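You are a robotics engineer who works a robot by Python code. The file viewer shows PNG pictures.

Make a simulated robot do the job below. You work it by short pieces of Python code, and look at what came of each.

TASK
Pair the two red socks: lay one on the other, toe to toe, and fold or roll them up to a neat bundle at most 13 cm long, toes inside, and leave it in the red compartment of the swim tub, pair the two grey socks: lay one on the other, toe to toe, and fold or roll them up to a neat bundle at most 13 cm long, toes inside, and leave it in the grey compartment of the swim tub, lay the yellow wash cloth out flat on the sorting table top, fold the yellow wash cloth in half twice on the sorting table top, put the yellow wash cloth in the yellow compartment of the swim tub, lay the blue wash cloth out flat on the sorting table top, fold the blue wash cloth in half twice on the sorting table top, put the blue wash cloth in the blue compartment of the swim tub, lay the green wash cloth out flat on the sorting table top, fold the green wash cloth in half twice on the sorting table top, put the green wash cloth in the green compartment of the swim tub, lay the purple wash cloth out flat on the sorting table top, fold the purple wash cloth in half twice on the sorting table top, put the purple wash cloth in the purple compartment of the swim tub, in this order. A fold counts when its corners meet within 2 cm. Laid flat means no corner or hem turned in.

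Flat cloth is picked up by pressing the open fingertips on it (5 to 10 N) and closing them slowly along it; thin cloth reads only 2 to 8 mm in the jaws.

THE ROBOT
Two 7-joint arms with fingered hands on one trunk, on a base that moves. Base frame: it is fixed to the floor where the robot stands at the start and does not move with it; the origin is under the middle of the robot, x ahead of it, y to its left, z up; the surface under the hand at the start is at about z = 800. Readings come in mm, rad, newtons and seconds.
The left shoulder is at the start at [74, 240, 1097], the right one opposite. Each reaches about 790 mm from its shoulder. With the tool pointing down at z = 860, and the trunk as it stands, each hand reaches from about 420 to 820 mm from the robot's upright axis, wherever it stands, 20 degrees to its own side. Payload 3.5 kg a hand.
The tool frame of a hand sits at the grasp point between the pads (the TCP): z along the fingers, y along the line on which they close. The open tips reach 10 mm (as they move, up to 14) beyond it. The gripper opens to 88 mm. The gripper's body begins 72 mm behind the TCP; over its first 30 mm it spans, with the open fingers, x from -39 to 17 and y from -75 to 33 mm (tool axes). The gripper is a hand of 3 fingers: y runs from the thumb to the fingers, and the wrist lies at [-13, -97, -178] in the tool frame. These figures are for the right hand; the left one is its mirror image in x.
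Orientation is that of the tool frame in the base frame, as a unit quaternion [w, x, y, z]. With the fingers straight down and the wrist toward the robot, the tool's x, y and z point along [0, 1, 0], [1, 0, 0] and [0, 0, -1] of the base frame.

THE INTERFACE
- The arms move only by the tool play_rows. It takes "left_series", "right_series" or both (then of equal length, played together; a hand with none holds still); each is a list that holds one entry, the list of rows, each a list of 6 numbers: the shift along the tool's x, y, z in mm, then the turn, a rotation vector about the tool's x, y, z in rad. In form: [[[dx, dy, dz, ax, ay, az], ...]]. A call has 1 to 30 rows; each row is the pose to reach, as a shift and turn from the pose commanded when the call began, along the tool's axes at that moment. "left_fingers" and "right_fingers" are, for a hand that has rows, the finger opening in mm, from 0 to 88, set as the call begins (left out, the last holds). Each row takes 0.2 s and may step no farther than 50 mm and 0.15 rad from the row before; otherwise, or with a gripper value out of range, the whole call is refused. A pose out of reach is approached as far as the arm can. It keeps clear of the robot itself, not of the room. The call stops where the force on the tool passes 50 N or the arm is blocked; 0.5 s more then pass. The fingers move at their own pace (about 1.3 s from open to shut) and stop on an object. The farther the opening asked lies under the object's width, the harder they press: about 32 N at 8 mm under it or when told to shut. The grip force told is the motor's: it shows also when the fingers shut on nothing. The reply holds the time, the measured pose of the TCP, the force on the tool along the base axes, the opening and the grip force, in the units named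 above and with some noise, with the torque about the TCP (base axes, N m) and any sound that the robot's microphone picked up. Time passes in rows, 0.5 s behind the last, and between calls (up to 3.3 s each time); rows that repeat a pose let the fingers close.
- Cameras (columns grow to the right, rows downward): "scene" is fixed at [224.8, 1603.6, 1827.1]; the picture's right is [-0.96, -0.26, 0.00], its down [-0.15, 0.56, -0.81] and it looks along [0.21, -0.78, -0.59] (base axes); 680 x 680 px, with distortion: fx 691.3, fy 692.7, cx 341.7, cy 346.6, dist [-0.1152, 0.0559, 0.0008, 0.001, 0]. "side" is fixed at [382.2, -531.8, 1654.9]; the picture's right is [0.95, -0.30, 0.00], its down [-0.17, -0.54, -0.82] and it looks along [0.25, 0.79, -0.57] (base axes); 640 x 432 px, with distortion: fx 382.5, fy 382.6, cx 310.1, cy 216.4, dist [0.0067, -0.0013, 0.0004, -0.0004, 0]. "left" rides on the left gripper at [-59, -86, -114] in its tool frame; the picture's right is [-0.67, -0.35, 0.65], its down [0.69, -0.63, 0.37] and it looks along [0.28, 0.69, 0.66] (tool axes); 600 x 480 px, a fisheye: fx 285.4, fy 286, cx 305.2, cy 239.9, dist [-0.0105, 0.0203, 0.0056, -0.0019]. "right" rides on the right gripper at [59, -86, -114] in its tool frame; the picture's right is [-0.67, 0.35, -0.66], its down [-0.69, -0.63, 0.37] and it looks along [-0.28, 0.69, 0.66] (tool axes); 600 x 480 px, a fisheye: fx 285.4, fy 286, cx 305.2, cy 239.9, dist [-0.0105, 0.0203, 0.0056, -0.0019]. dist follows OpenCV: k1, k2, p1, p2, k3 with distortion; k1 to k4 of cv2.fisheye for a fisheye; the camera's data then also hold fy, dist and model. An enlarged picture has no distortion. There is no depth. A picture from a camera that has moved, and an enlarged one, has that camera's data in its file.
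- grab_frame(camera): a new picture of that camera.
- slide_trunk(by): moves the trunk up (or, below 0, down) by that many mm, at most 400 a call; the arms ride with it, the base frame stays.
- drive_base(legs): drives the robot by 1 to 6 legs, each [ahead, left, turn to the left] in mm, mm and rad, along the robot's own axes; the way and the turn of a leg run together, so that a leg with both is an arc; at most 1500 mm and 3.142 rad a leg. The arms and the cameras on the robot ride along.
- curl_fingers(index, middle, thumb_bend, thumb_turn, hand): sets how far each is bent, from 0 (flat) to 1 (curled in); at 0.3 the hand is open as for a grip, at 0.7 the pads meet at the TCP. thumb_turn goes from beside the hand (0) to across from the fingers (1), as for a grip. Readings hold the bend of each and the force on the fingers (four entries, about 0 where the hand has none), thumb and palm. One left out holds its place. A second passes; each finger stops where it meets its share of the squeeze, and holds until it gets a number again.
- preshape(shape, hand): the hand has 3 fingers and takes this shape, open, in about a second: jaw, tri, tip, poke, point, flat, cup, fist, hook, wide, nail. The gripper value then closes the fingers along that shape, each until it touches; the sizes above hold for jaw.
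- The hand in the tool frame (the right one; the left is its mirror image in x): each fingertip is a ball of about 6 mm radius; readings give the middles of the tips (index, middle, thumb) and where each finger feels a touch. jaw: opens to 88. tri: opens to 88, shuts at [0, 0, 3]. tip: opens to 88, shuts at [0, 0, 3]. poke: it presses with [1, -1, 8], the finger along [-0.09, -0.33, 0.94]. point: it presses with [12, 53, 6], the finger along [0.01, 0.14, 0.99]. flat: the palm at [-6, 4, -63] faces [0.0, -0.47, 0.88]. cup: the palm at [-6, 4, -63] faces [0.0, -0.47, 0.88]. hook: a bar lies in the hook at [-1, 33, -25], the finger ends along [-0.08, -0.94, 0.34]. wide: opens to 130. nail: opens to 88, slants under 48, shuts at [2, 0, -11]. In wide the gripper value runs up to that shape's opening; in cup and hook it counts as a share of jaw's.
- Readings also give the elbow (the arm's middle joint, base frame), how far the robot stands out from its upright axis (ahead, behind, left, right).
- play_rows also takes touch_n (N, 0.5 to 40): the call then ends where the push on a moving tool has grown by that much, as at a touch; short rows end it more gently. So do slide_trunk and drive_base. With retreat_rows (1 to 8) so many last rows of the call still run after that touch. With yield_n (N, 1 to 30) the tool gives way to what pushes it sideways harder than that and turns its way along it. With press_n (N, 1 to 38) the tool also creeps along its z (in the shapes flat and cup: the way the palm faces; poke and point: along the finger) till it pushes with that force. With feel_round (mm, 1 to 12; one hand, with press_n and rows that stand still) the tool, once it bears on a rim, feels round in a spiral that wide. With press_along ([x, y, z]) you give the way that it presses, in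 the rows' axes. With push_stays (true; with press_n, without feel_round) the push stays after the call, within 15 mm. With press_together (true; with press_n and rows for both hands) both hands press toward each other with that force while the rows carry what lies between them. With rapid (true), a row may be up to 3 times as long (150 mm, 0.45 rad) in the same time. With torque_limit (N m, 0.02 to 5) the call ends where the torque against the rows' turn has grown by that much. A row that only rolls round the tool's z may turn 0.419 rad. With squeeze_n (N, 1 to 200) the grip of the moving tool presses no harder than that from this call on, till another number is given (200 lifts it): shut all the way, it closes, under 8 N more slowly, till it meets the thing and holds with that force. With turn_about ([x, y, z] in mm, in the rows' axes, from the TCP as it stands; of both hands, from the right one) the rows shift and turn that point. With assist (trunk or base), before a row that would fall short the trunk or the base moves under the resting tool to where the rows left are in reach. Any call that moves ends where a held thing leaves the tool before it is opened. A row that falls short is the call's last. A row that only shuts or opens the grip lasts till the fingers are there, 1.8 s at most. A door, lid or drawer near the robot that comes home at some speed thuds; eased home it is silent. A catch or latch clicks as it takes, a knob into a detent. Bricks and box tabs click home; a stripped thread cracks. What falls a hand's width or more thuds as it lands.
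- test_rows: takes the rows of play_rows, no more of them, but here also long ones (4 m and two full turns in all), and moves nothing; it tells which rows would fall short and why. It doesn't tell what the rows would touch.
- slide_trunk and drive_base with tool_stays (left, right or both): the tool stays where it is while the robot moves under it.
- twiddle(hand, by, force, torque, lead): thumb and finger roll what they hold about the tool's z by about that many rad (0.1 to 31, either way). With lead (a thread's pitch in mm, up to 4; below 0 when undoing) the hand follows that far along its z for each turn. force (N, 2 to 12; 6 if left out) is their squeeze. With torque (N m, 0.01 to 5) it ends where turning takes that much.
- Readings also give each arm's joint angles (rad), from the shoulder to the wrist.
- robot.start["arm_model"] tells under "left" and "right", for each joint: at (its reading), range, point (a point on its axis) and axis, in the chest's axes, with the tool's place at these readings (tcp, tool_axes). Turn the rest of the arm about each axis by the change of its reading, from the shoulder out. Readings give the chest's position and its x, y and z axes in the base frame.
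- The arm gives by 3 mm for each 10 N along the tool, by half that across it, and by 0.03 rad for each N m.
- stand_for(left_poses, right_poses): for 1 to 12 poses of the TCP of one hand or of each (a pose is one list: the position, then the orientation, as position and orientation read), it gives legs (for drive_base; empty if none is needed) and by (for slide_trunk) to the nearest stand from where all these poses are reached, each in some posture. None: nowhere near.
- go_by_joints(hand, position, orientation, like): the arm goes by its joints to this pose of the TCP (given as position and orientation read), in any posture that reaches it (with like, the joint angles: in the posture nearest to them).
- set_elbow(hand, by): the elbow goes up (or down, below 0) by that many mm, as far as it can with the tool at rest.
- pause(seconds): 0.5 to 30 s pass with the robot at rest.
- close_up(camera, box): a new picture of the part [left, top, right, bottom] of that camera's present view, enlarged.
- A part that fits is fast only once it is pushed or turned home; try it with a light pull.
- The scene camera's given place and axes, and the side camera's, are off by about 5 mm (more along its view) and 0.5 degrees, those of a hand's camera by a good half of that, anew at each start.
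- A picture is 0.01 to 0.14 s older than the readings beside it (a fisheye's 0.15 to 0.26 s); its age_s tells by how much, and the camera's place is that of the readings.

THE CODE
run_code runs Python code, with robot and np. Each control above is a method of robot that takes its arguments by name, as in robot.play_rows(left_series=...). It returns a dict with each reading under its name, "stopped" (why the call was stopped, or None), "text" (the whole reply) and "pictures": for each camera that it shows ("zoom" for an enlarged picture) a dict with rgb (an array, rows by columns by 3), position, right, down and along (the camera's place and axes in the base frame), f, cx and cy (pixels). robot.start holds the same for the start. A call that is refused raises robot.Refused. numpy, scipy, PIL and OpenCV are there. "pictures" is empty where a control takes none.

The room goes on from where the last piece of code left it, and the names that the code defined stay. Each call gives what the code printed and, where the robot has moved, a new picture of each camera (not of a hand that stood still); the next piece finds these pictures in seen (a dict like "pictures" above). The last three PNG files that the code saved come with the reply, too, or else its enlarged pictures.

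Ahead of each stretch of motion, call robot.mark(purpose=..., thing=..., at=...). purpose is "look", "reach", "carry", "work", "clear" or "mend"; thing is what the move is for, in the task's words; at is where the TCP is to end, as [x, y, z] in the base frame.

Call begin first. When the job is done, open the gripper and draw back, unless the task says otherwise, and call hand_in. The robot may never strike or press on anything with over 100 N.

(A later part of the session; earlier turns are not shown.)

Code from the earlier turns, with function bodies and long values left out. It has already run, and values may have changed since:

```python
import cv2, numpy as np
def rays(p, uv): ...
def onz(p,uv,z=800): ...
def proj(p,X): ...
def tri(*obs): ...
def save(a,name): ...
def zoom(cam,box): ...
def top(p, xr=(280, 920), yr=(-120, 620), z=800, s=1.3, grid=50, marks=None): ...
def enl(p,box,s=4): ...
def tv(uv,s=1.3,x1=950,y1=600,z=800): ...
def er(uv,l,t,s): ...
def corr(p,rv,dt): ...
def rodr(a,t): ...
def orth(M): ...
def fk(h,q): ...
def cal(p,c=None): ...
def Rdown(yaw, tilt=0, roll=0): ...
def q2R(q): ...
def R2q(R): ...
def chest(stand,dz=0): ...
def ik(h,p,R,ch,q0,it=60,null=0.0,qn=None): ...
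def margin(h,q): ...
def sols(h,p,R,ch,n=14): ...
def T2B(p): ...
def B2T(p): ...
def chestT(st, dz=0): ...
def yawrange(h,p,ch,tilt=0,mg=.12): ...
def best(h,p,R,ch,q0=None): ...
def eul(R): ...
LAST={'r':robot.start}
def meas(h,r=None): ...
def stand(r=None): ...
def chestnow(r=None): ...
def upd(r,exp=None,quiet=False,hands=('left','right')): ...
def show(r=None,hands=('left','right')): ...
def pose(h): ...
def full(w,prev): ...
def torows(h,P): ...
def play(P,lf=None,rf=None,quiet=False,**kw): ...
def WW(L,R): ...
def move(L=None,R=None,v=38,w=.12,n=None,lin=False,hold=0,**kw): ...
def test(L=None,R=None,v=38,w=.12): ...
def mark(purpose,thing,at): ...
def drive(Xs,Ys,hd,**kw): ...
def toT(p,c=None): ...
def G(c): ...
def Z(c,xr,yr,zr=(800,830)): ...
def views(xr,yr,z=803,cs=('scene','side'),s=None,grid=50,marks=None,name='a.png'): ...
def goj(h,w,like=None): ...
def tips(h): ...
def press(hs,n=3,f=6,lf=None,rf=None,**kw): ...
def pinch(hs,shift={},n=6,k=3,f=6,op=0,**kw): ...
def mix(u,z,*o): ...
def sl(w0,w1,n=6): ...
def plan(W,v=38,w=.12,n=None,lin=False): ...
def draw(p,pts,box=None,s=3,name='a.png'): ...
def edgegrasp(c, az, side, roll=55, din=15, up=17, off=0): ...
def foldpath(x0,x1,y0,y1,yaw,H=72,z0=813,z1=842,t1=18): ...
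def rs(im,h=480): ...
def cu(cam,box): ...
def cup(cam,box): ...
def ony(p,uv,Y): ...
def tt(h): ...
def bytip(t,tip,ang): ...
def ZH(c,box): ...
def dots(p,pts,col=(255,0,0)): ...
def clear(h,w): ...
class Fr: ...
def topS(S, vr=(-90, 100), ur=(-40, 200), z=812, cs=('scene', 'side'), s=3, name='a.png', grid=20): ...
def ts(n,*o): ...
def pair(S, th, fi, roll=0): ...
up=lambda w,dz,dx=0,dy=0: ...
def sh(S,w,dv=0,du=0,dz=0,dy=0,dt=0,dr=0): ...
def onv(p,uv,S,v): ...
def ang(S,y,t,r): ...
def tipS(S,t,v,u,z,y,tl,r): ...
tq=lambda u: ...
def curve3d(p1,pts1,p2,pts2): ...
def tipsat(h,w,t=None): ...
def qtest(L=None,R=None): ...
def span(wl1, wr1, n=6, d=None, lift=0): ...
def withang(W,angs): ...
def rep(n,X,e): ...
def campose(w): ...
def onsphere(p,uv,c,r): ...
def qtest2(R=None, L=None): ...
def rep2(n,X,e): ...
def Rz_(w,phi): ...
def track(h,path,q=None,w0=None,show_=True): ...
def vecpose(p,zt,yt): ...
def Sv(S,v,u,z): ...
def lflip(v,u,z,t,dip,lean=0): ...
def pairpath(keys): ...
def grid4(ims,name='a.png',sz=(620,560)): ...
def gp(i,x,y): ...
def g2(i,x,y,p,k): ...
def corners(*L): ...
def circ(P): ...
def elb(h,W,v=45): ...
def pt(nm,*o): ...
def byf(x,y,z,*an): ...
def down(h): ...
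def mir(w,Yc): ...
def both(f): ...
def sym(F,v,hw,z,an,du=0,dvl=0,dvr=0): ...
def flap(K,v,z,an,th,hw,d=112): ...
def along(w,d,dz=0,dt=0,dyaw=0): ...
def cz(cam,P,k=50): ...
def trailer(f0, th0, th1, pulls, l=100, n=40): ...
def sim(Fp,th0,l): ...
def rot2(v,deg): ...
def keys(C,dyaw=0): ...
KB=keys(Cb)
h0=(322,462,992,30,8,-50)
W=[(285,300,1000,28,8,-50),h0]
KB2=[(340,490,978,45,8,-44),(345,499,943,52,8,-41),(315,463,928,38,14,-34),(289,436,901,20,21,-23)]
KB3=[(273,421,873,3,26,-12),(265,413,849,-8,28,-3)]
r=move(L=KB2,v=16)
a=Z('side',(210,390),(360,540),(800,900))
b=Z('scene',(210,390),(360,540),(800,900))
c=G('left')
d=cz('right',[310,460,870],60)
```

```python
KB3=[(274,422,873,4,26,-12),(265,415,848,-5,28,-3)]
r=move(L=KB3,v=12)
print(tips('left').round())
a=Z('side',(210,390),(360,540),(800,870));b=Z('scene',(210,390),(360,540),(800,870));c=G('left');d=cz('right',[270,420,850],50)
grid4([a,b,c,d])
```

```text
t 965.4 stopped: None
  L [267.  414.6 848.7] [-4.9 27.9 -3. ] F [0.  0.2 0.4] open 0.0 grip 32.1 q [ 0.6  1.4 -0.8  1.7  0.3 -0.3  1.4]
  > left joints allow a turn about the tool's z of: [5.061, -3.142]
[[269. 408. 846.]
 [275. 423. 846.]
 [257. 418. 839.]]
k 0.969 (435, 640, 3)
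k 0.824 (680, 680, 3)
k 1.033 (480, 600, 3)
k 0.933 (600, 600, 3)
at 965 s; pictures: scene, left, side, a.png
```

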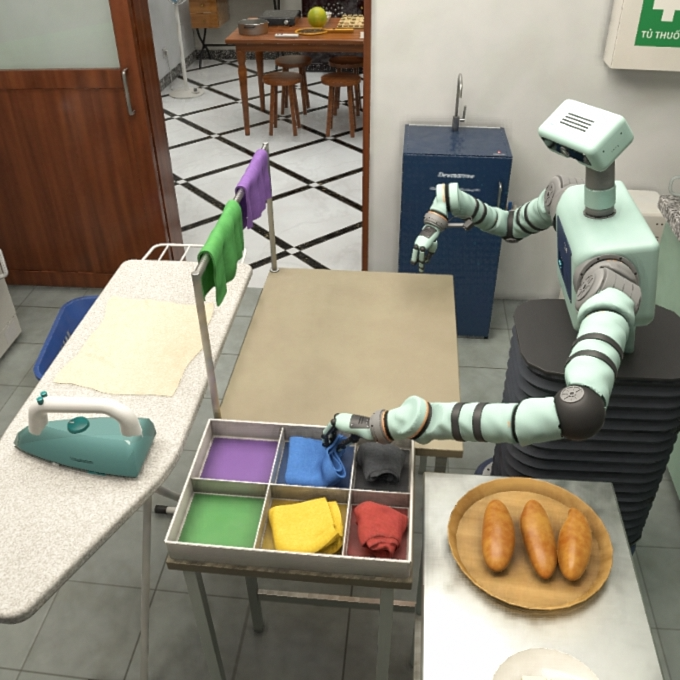

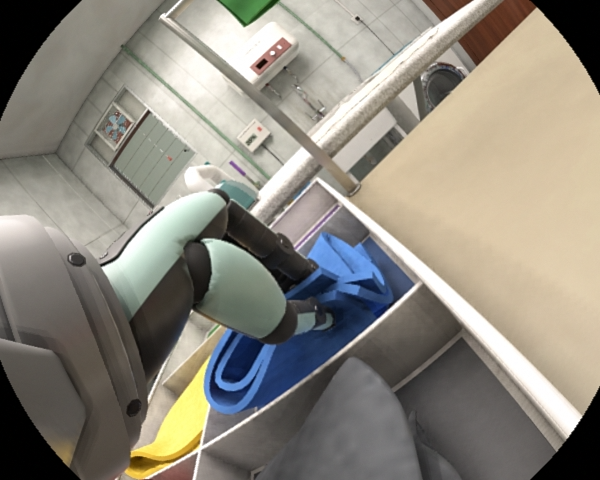

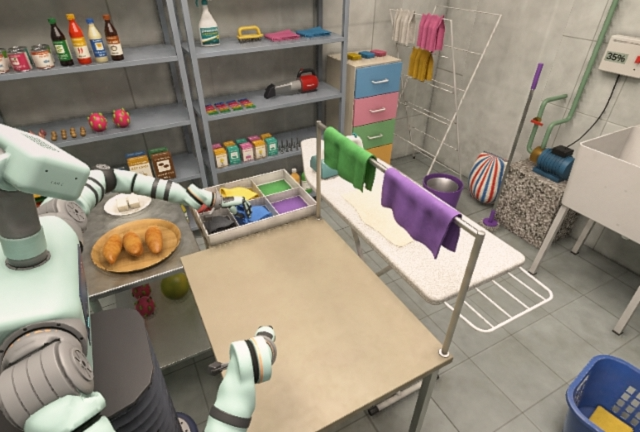

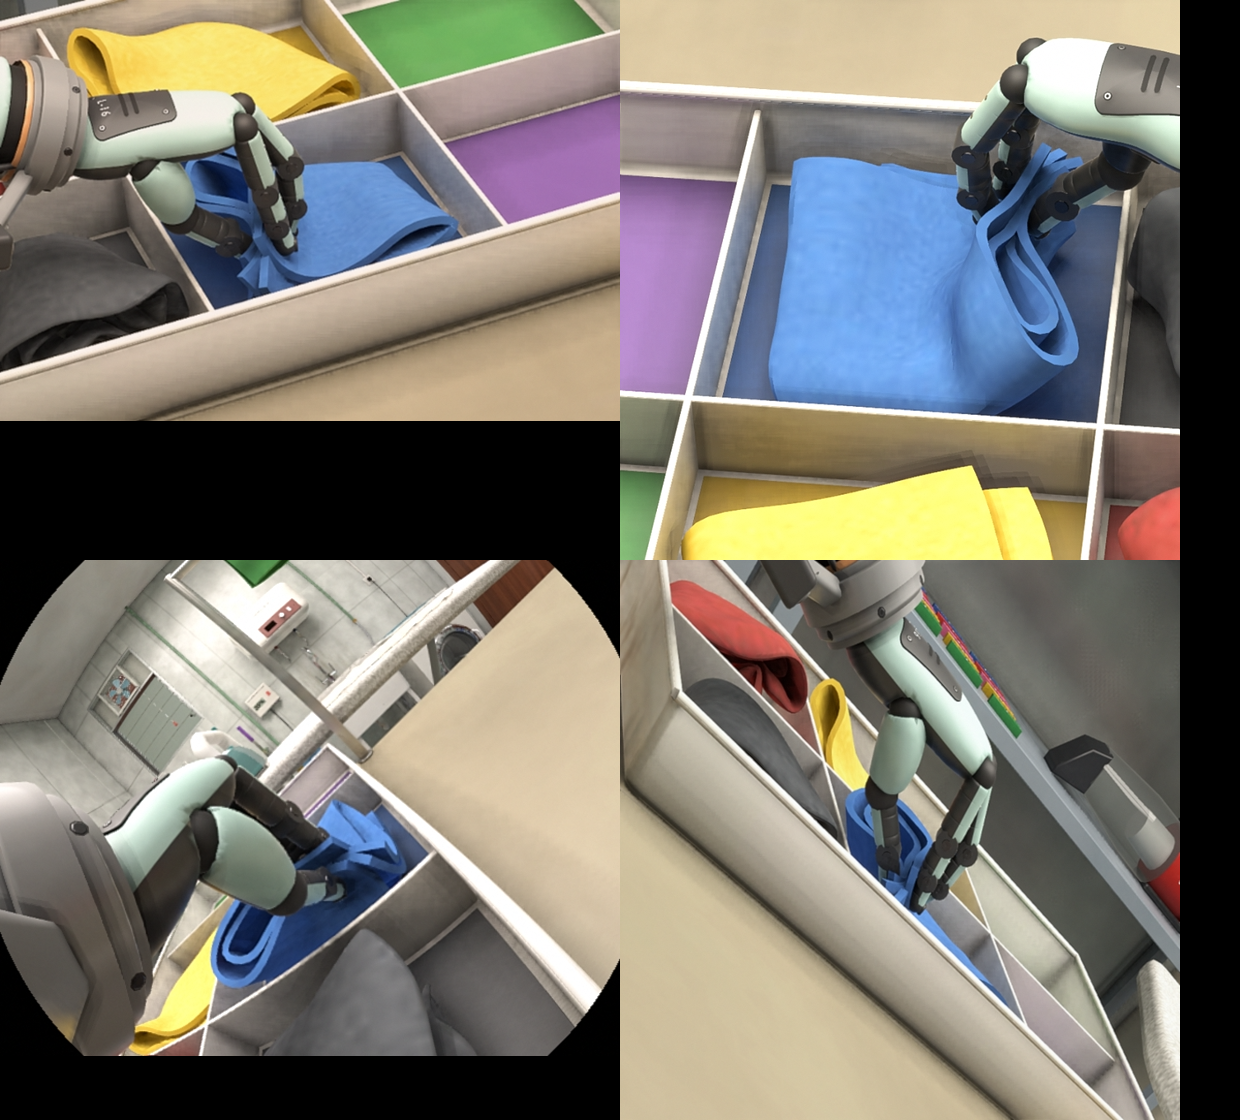

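```python
r=move(L=[(277,415,844,-4,30,-1),(279,415,840,-3,30,2)],v=5)
print(tips('left').round())
a=Z('side',(210,390),(360,540),(800,870));b=Z('scene',(210,390),(360,540),(800,870));c=ZH('left',[180,200,420,440]);d=cz('right',[270,420,850],40)
grid4([a,b,c,d])
```

```text
t 966.8 stopped: None
  L [279.1 414.5 841.1] [-3.1 30.1  1.8] F [-0.8  0.6  0.9] open 0.0 grip 32.0 q [ 0.6  1.3 -0.7  1.6  0.2 -0.4  1.4]
  > left joints allow a turn about the tool's z of: [5.061, -3.142]
[[282. 408. 838.]
 [287. 423. 840.]
 [269. 418. 831.]]
k 0.969 (435, 640, 3)
k 0.824 (680, 680, 3)
k 0.933 (600, 600, 3)
k 0.933 (600, 600, 3)
at 967 s; pictures: scene, left, side, a.png
```

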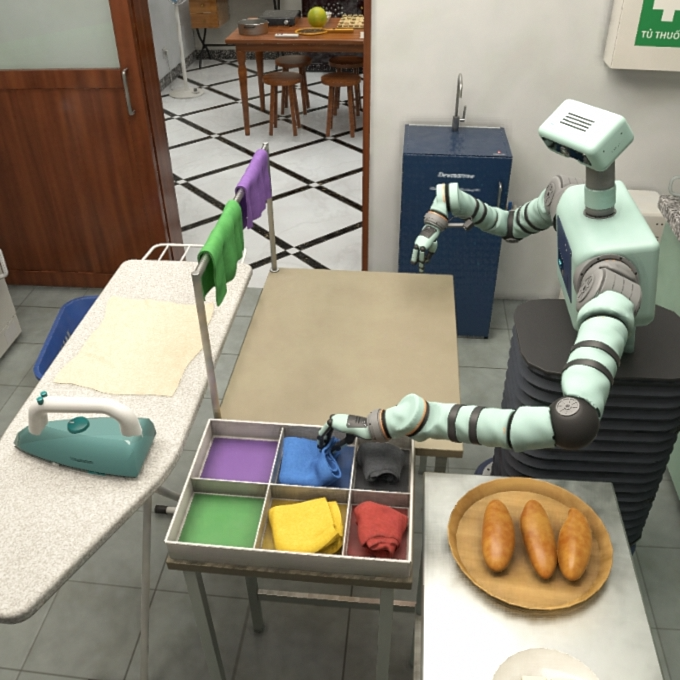

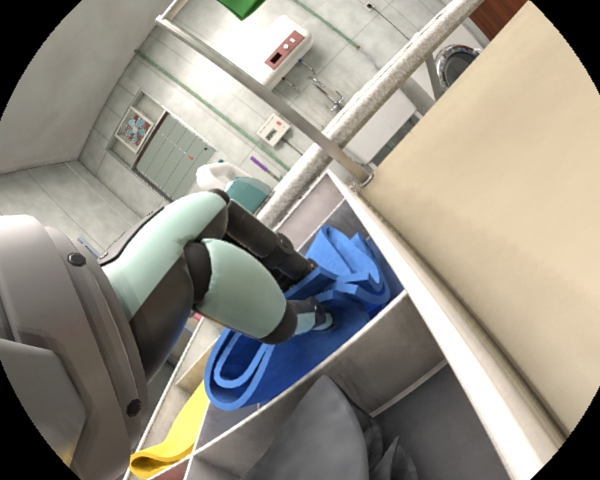

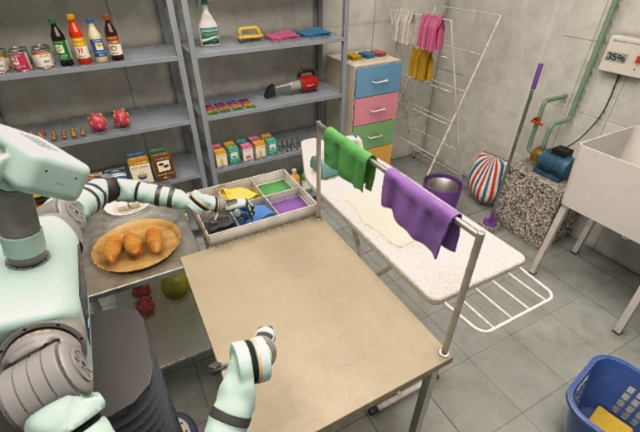

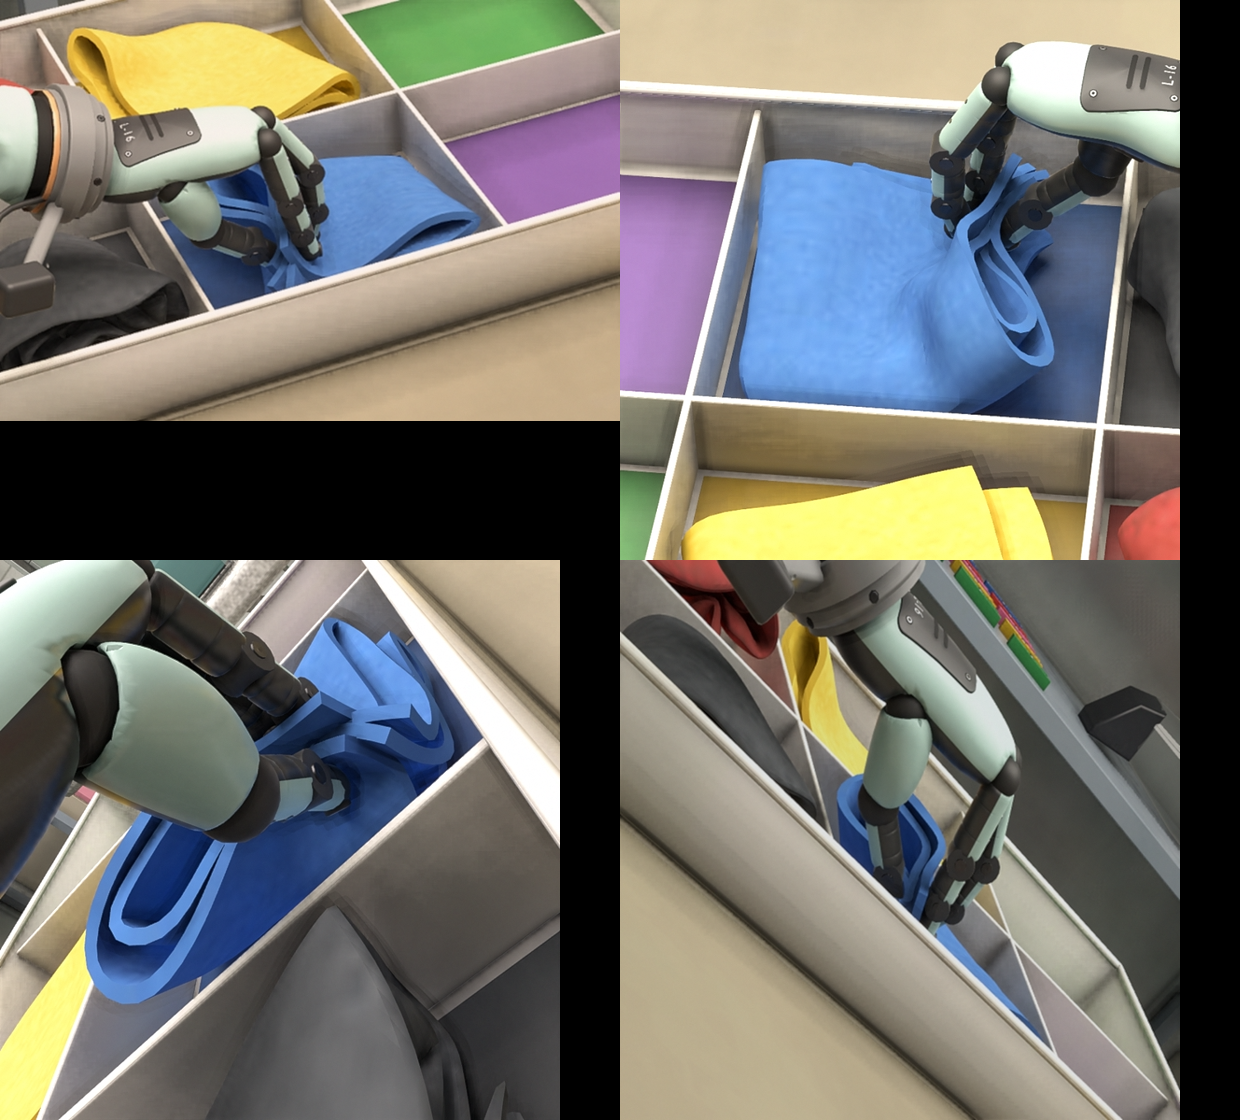

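```python
Pp=np.array([(276,415,841,-3,29,1),(273,415,842,-3,27,1),(269,415,844,-3,24,1),(263,415,848,-3,20,0),(257,415,853,-3,16,0),(252,415,860,-3,13,0),(249,415,872,-3,11,0),(246,414,892,-2,10,0),(242,411,918,0,9,-3),(238,406,938,2,8,-6),(236,402,948,3,8,-8)],float)
mark('clear','blue wash cloth',Pp[-1])
r=play({'left':Pp},lf=30)
a=Z('side',(210,390),(360,540),(800,870));b=Z('scene',(210,390),(360,540),(800,870));c=G('left');d=cz('left',[245,395,812],45)
grid4([a,b,c,d])
```

```text
t 969.6 stopped: None
  L [236.4 402.8 948.4] [ 2.9  8.2 -8. ] F [ 0.7 -0.3 -0.6] open 29.4 grip 0.1 q [ 1.2  1.7 -1.2  1.8  1.5 -0.7  0.9]
  > left joints allow a turn about the tool's z of: [0.0, -2.269]
k 0.969 (435, 640, 3)
k 0.824 (680, 680, 3)
k 1.033 (480, 600, 3)
k 0.933 (600, 600, 3)
at 970 s; pictures: scene, left, side, a.png
```

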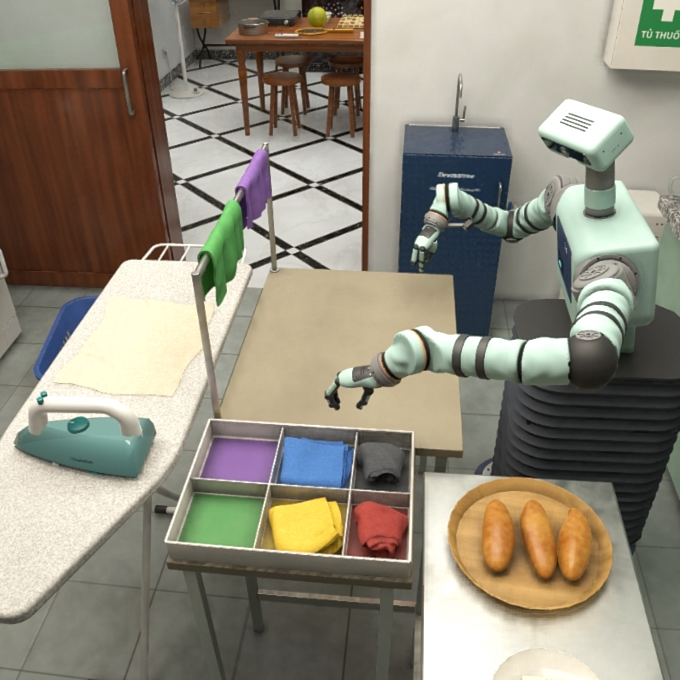

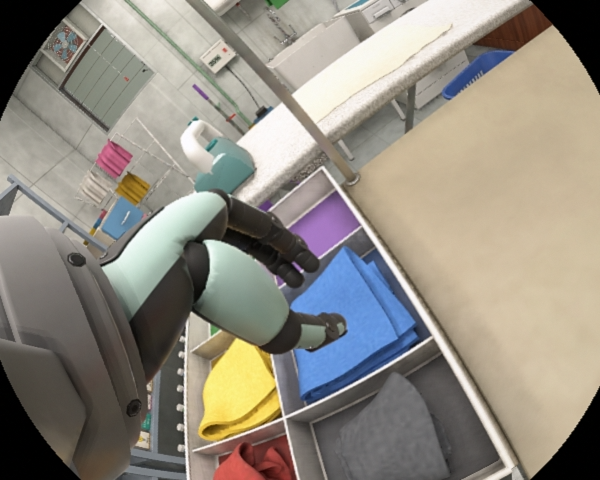

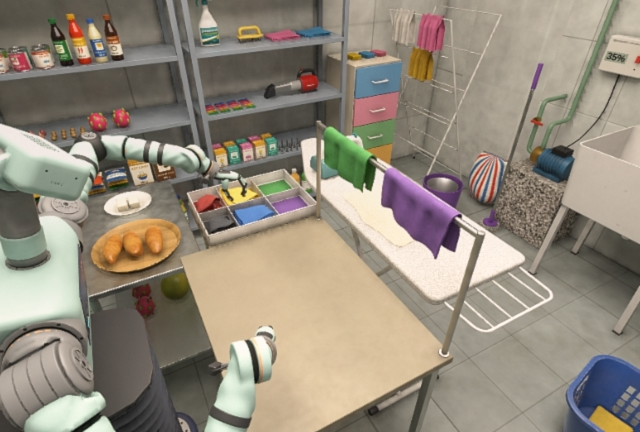

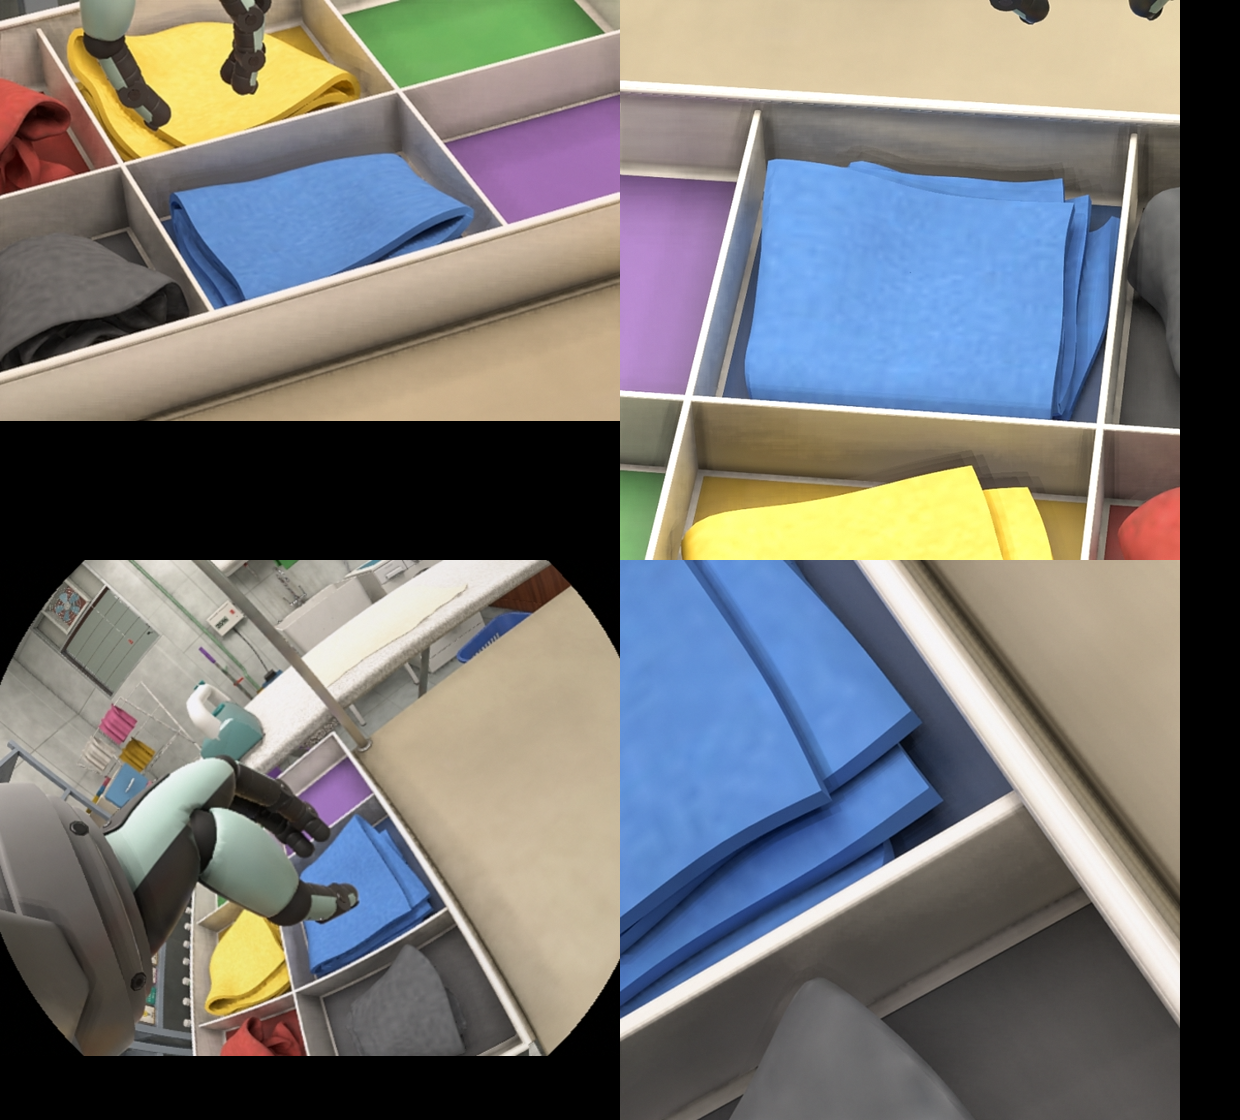

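```python
b=Z('scene',(225,275),(375,420),(800,825));a=cz('left',[243,397,812],30)
grid4([a,b],sz=(620,620))
```

```text
k 1.033 (600, 600, 3)
k 0.912 (680, 680, 3)
at 970 s; pictures: a.png
```

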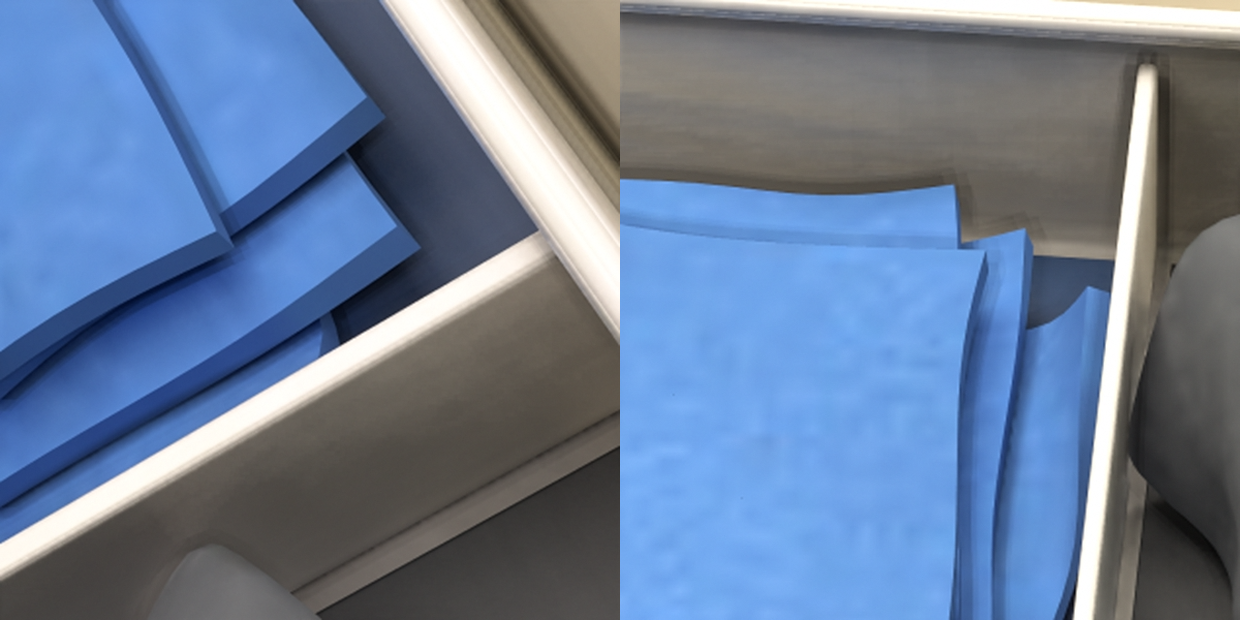

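```python
A_=lambda x,y:(a,(x/1.033,y/1.033));B_=lambda x,y:(b,((x-620)/.912,y/.912))
P=corners([A_(217,231),B_(982,250)],[A_(367,96),B_(953,184)],[A_(399,226),B_(1024,228)],[A_(322,316),B_(1088,287)])
```

```text
T1 [244.3 398.3 827.7] [0.5, 0.5]
T2 [250.8 378.5 821.9] [0.7, 0.7]
T3 [239.5 383.4 818.3] [0.6, 0.6]
T4 [231.5 395.3 820.5] [3.8, 3.8]
{'12': (22, 21), '13': (18, 16), '14': (15, 13), '23': (13, 12), '24': (26, 26), '34': (14, 14)}
at 970 s; pictures: none, as the robot has not moved
```

```python
aP=(15,15,0);tpl=np.array([-2.5,-1.5,2])
p0=bytip(tpl,(266,416,833),aP)
mark('mend','blue wash cloth',p0)
r=robot.preshape(shape='poke',hand='left');LAST['r']=r
W=[up(p0,50,-8,-4),p0];print(qtest(L=W))
r=move(L=W,v=24,quiet=True)
w=pose('left');Pp=np.array([up(w,-3),up(w,-5),up(w,-5)]+[up(w,-5,-9*u,-13*u) for u in (.15,.35,.55,.75,.9,1,1)])
r=play({'left':Pp},press_n=2,press_along=down('left'))
print(tips('left').round(1)[0])
a=cz('left',[240,392,812],60);b=Z('scene',(225,275),(375,420),(800,825));c=Z('scene',(210,390),(360,540),(800,870));d=Z('side',(210,390),(360,540),(800,870))
grid4([a,b,c,d])
```

```text
every row is in reach
t 975.1 stopped: None
  L [257.1 405.5 827.9] [14.5 15.1 -0.1] F [1.1 0.6 1.1] open 0.0 grip 0.1 q [ 1.   1.4 -1.2  1.8  0.7 -0.9  1.7]
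  > left joints allow a turn about the tool's z of: [0.524, -1.222]
[258.  403.9 825.8]
k 0.933 (600, 600, 3)
k 0.824 (680, 680, 3)
k 0.824 (680, 680, 3)
k 0.969 (435, 640, 3)
at 975 s; pictures: scene, left, side, a.png
```

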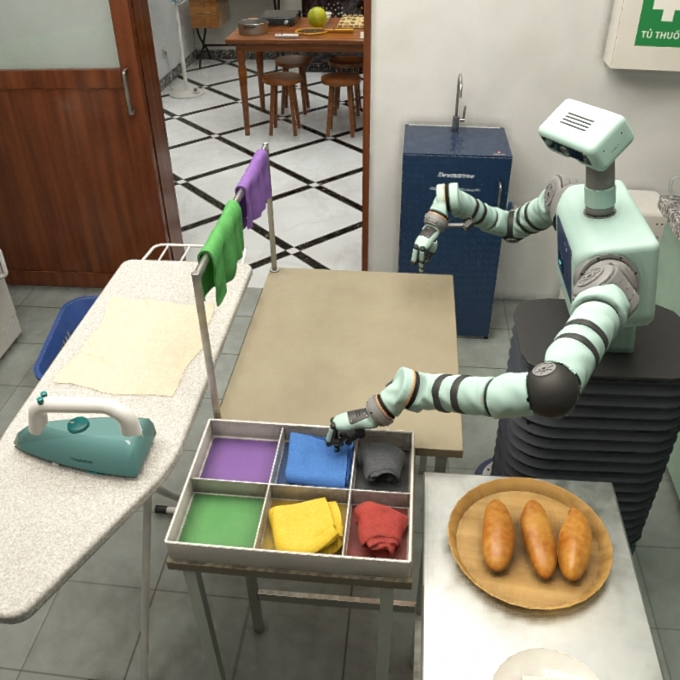

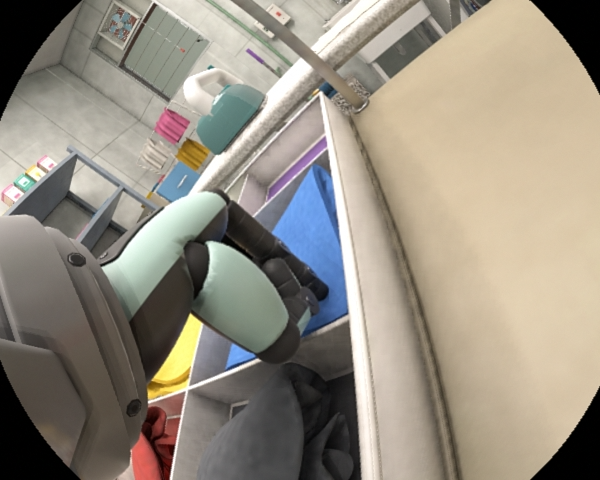

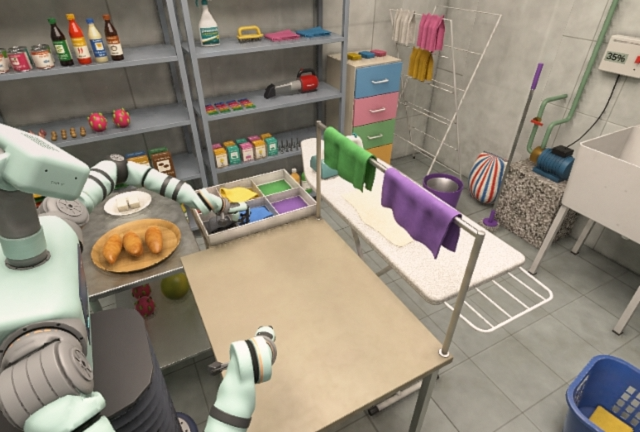

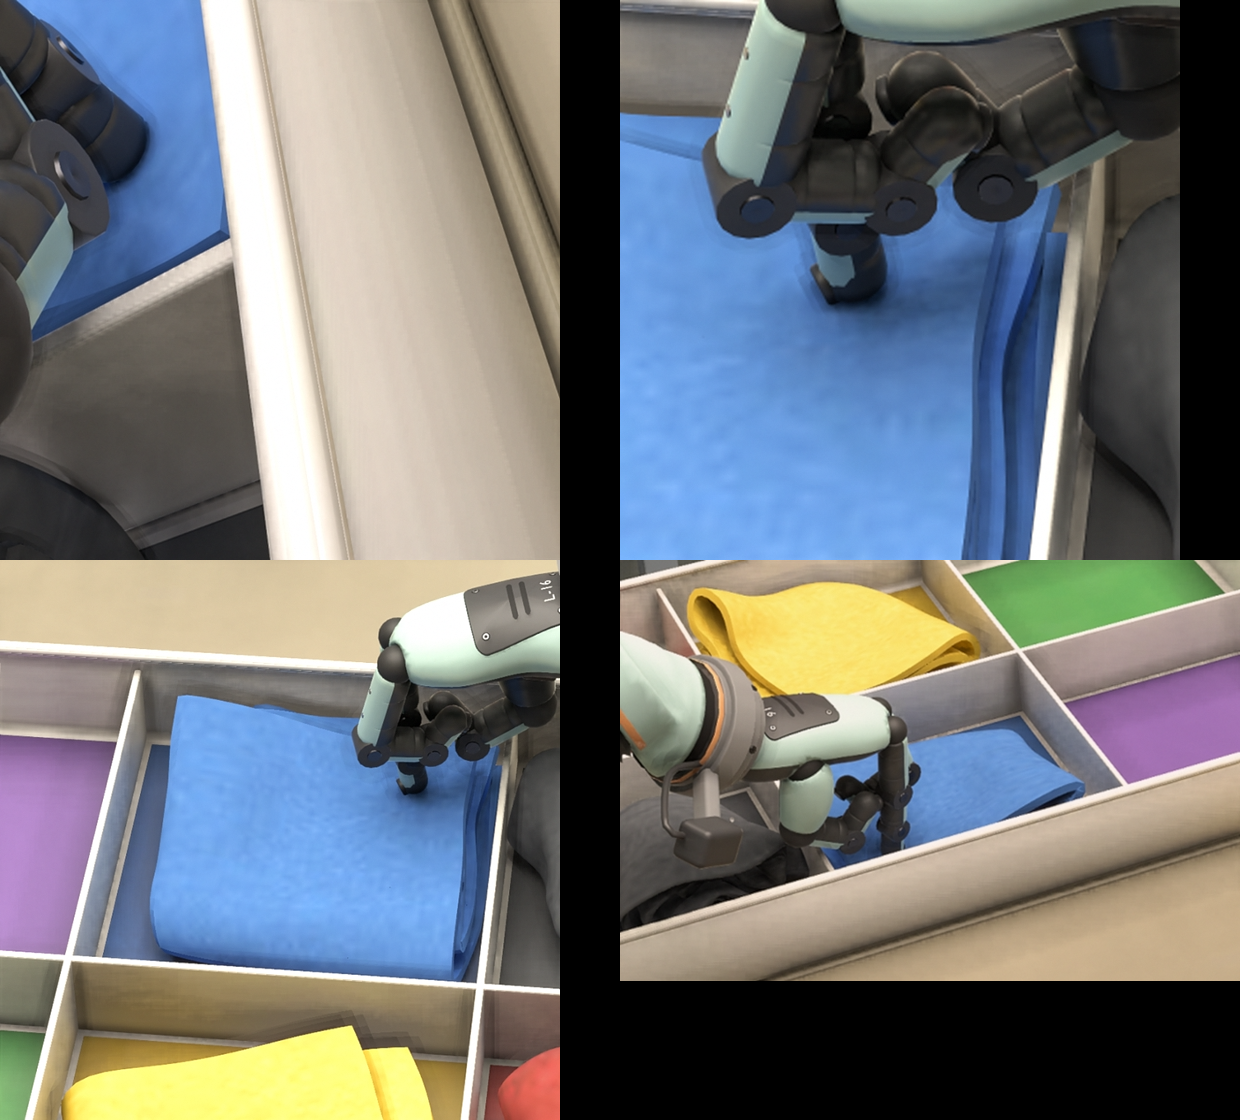

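```python
w=pose('left');W=[up(w,15),(250,425,900,10,10,0),(245,450,935,8,8,-4)]
mark('clear','blue wash cloth',W[-1])
r=move(L=W,v=20)
a=cz('left',[235,385,815],28);b=Z('scene',(225,275),(375,420),(800,825));c=Z('scene',(210,390),(520,690),(800,870));d=cz('left',[260,570,815],70)
grid4([a,b,c,d])
```

```text
t 977.4 stopped: None
  L [244.7 450.7 934.3] [ 7.8  8.  -4.1] F [ 0.5 -0.5 -0.1] open 0.0 grip 0.1 q [ 1.2  1.7 -1.2  1.7  1.4 -0.7  1. ]
  > left joints allow a turn about the tool's z of: [0.0, -1.745]
k 0.933 (600, 600, 3)
k 0.824 (680, 680, 3)
k 0.824 (680, 680, 3)
k 0.933 (600, 600, 3)
at 977 s; pictures: scene, left, side, a.png
```

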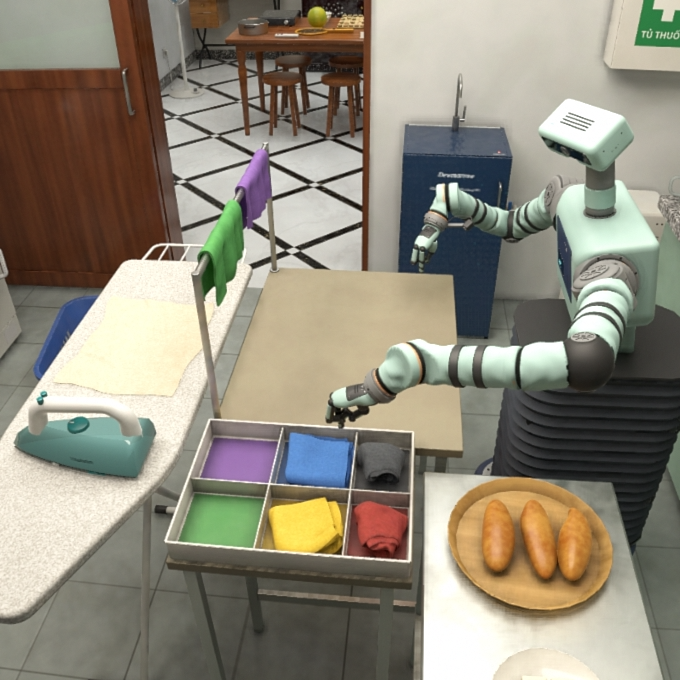

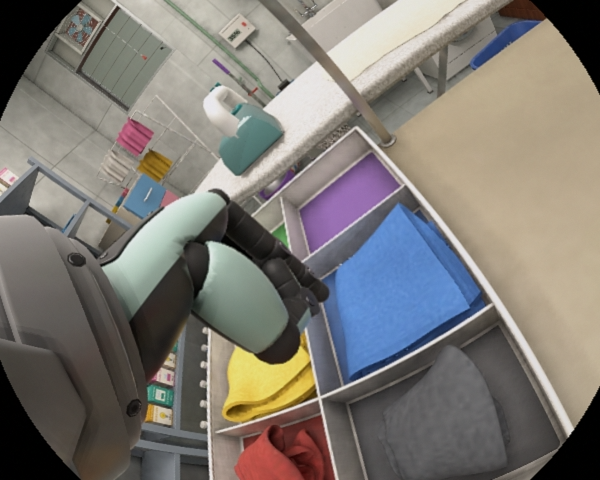

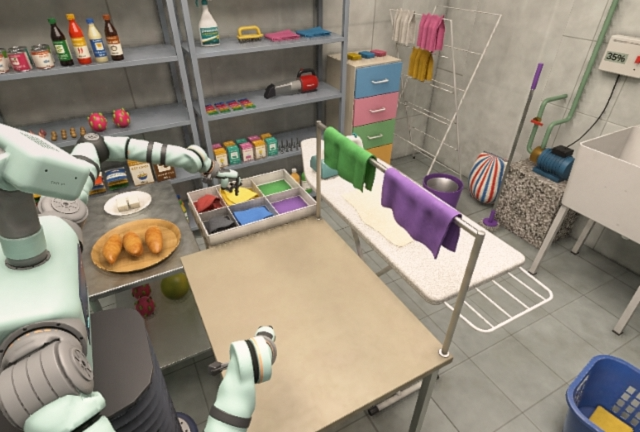

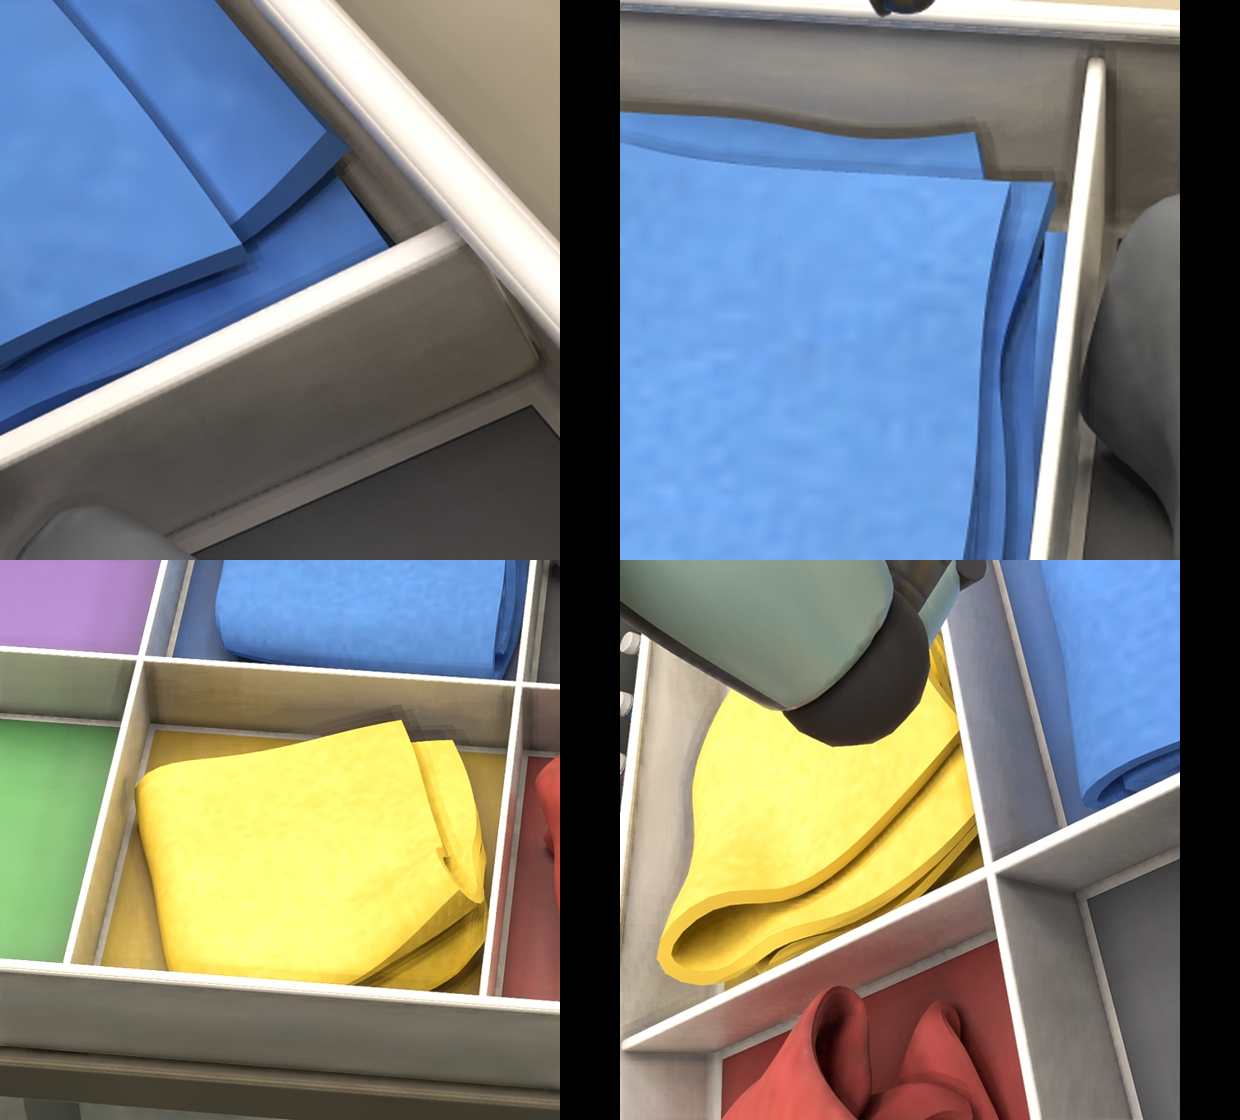

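```python
KS=[.933,.824,.824,.933]
T1=pt('T1',gp(0,242,246),gp(1,1010,182));T2=pt('T2',gp(0,327,128),gp(1,975,132))
print('T3',[onz(*gp(1,1048,184),z).round() for z in(815,819,823)],'T4',[onz(*gp(1,1046,233),z).round() for z in(808,812,816,820)],'T3 hem',[onz(*gp(0,385,244),z).round() for z in(815,819)])
print('wall',onz(*gp(1,900,160),821).round(),onz(*gp(1,1095,60),840).round())
a=Z('scene',(225,290),(525,590),(800,835));b=Z('side',(225,300),(525,690),(800,865));c=Z('scene',(215,300),(610,690),(800,865))
grid4([a,b,c,d])
```

```text
T1 [234. 385. 825.] [0.5, 0.5]
T2 [242. 371. 823.] [0.1, 0.1]
T3 [array([229., 374., 815.]), array([229., 378., 819.]), array([228., 382., 823.])] T4 [array([229., 379., 808.]), array([229., 383., 812.]), array([228., 387., 816.]), array([228., 391., 820.])] T3 hem [array([232., 374., 815.]), array([230., 374., 819.])]
wall [254. 377. 821.] [222. 369. 840.]
k 0.824 (680, 680, 3)
k 0.969 (435, 640, 3)
k 0.824 (680, 680, 3)
k 0.933 (600, 600, 3)
at 977 s; pictures: a.png
```

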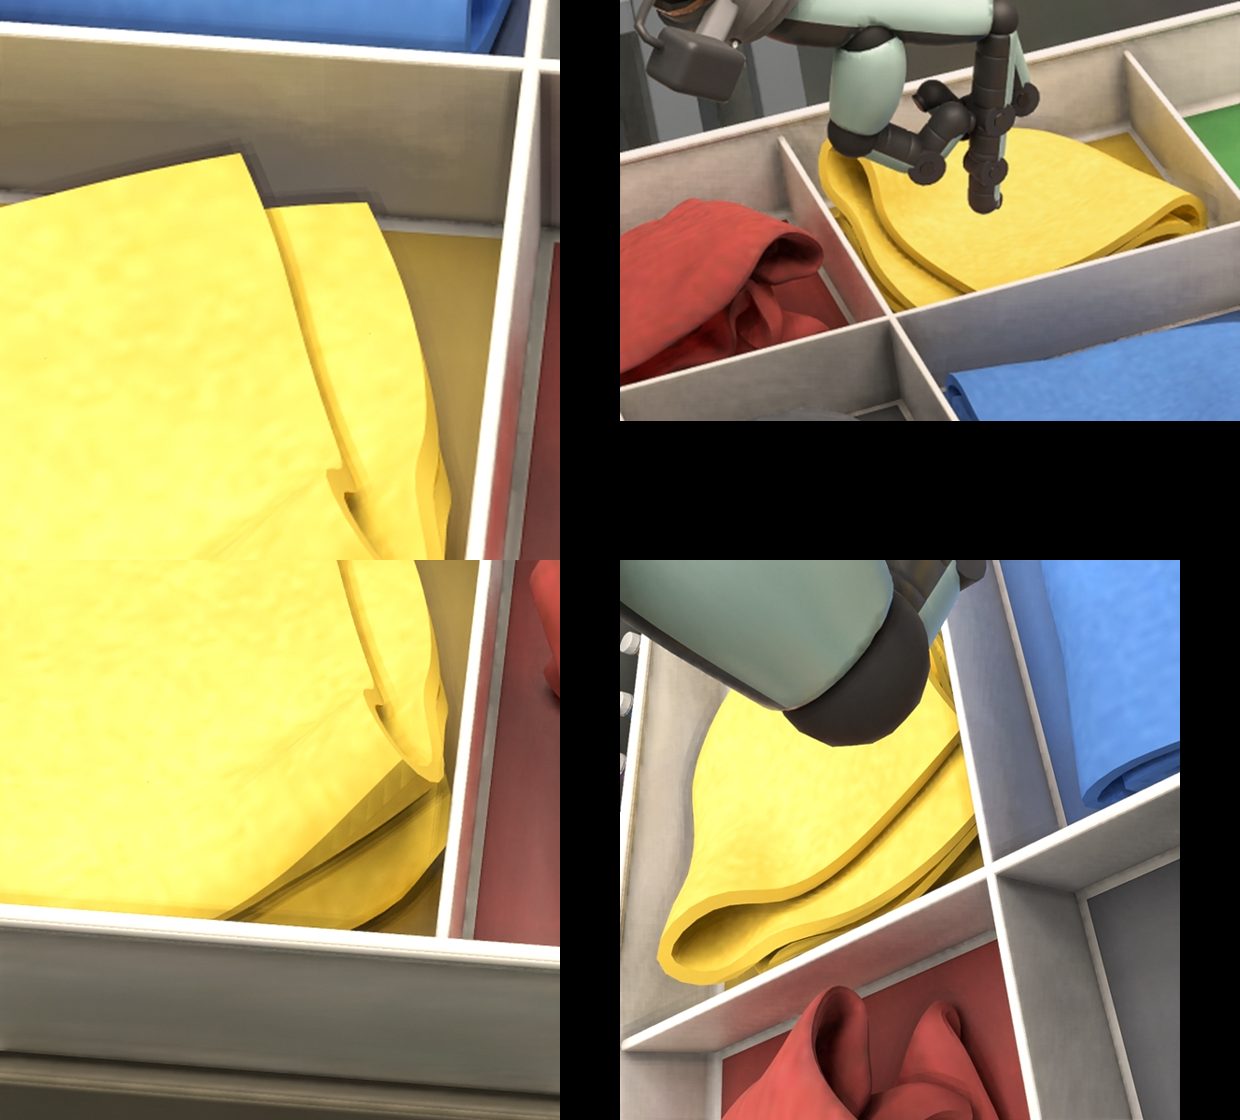

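```python
KS=[.824,.969,.824,.933]
print('T1',[onz(*gp(0,242,153),z).round() for z in(821,825,829)],'T2',[onz(*gp(0,368,203),z).round() for z in(815,819,823)])
pt('flap crease',gp(2,432,781),gp(3,672,970),gp(1,822,160))
for uv in [(425,370),(445,490)]: print('hem',onz(*gp(0,*uv),820).round())
print('fold right',onz(*gp(1,1203,205),820).round(),'divider',onz(*gp(0,505,250),840).round(),onz(*gp(0,400,58),840).round())
```

```text
T1 [array([269., 534., 821.]), array([268., 537., 825.]), array([268., 541., 829.])] T2 [array([247., 537., 815.]), array([247., 540., 819.]), array([247., 544., 823.])]
flap crease [228. 643. 849.] [1.5, 1.9, 1.5]
hem [234. 575. 820.]
hem [229. 598. 820.]
fold right [370. 576. 820.] divider [222. 566. 840.] [243. 527. 840.]
at 977 s; pictures: none, as the robot has not moved
```

```python
aP=(22,14,0);p0=bytip(tpl,(286,562,835),aP)
W=[up(p0,55,-14,-30),p0];print(qtest(L=W+[up(p0,-5,-31,0)]))
mark('mend','yellow wash cloth',p0)
r=move(L=W,v=24,quiet=True)
w=pose('left');Pp=np.array([up(w,-3),up(w,-6),up(w,-6)]+[up(w,-6,-31*u,-1*u) for u in (.08,.2,.35,.5,.65,.78,.88,.96,1,1)])
r=play({'left':Pp},press_n=2,press_along=down('left'))
print(tips('left').round(1)[0])
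a=cz('left',[245,545,812],80);b=Z('scene',(220,280),(525,590),(800,835));c=Z('scene',(210,390),(520,690),(800,870));d=Z('side',(210,390),(520,690),(800,870))
grid4([a,b,c,d])
```

```text
every row is in reach
t 983.4 stopped: None
  L [254.2 564.5 826.1] [21.9 13.9 -0.2] F [0.2 0.3 2.1] open 0.0 grip 0.0 q [ 1.   1.5 -1.2  1.4  0.8 -0.5  1.4]
  > left joints allow a turn about the tool's z of: [0.175, -1.92]
[257.1 563.1 823.5]
k 0.933 (600, 600, 3)
k 0.824 (680, 680, 3)
k 0.824 (680, 680, 3)
k 0.969 (435, 640, 3)
at 984 s; pictures: scene, left, side, a.png
```

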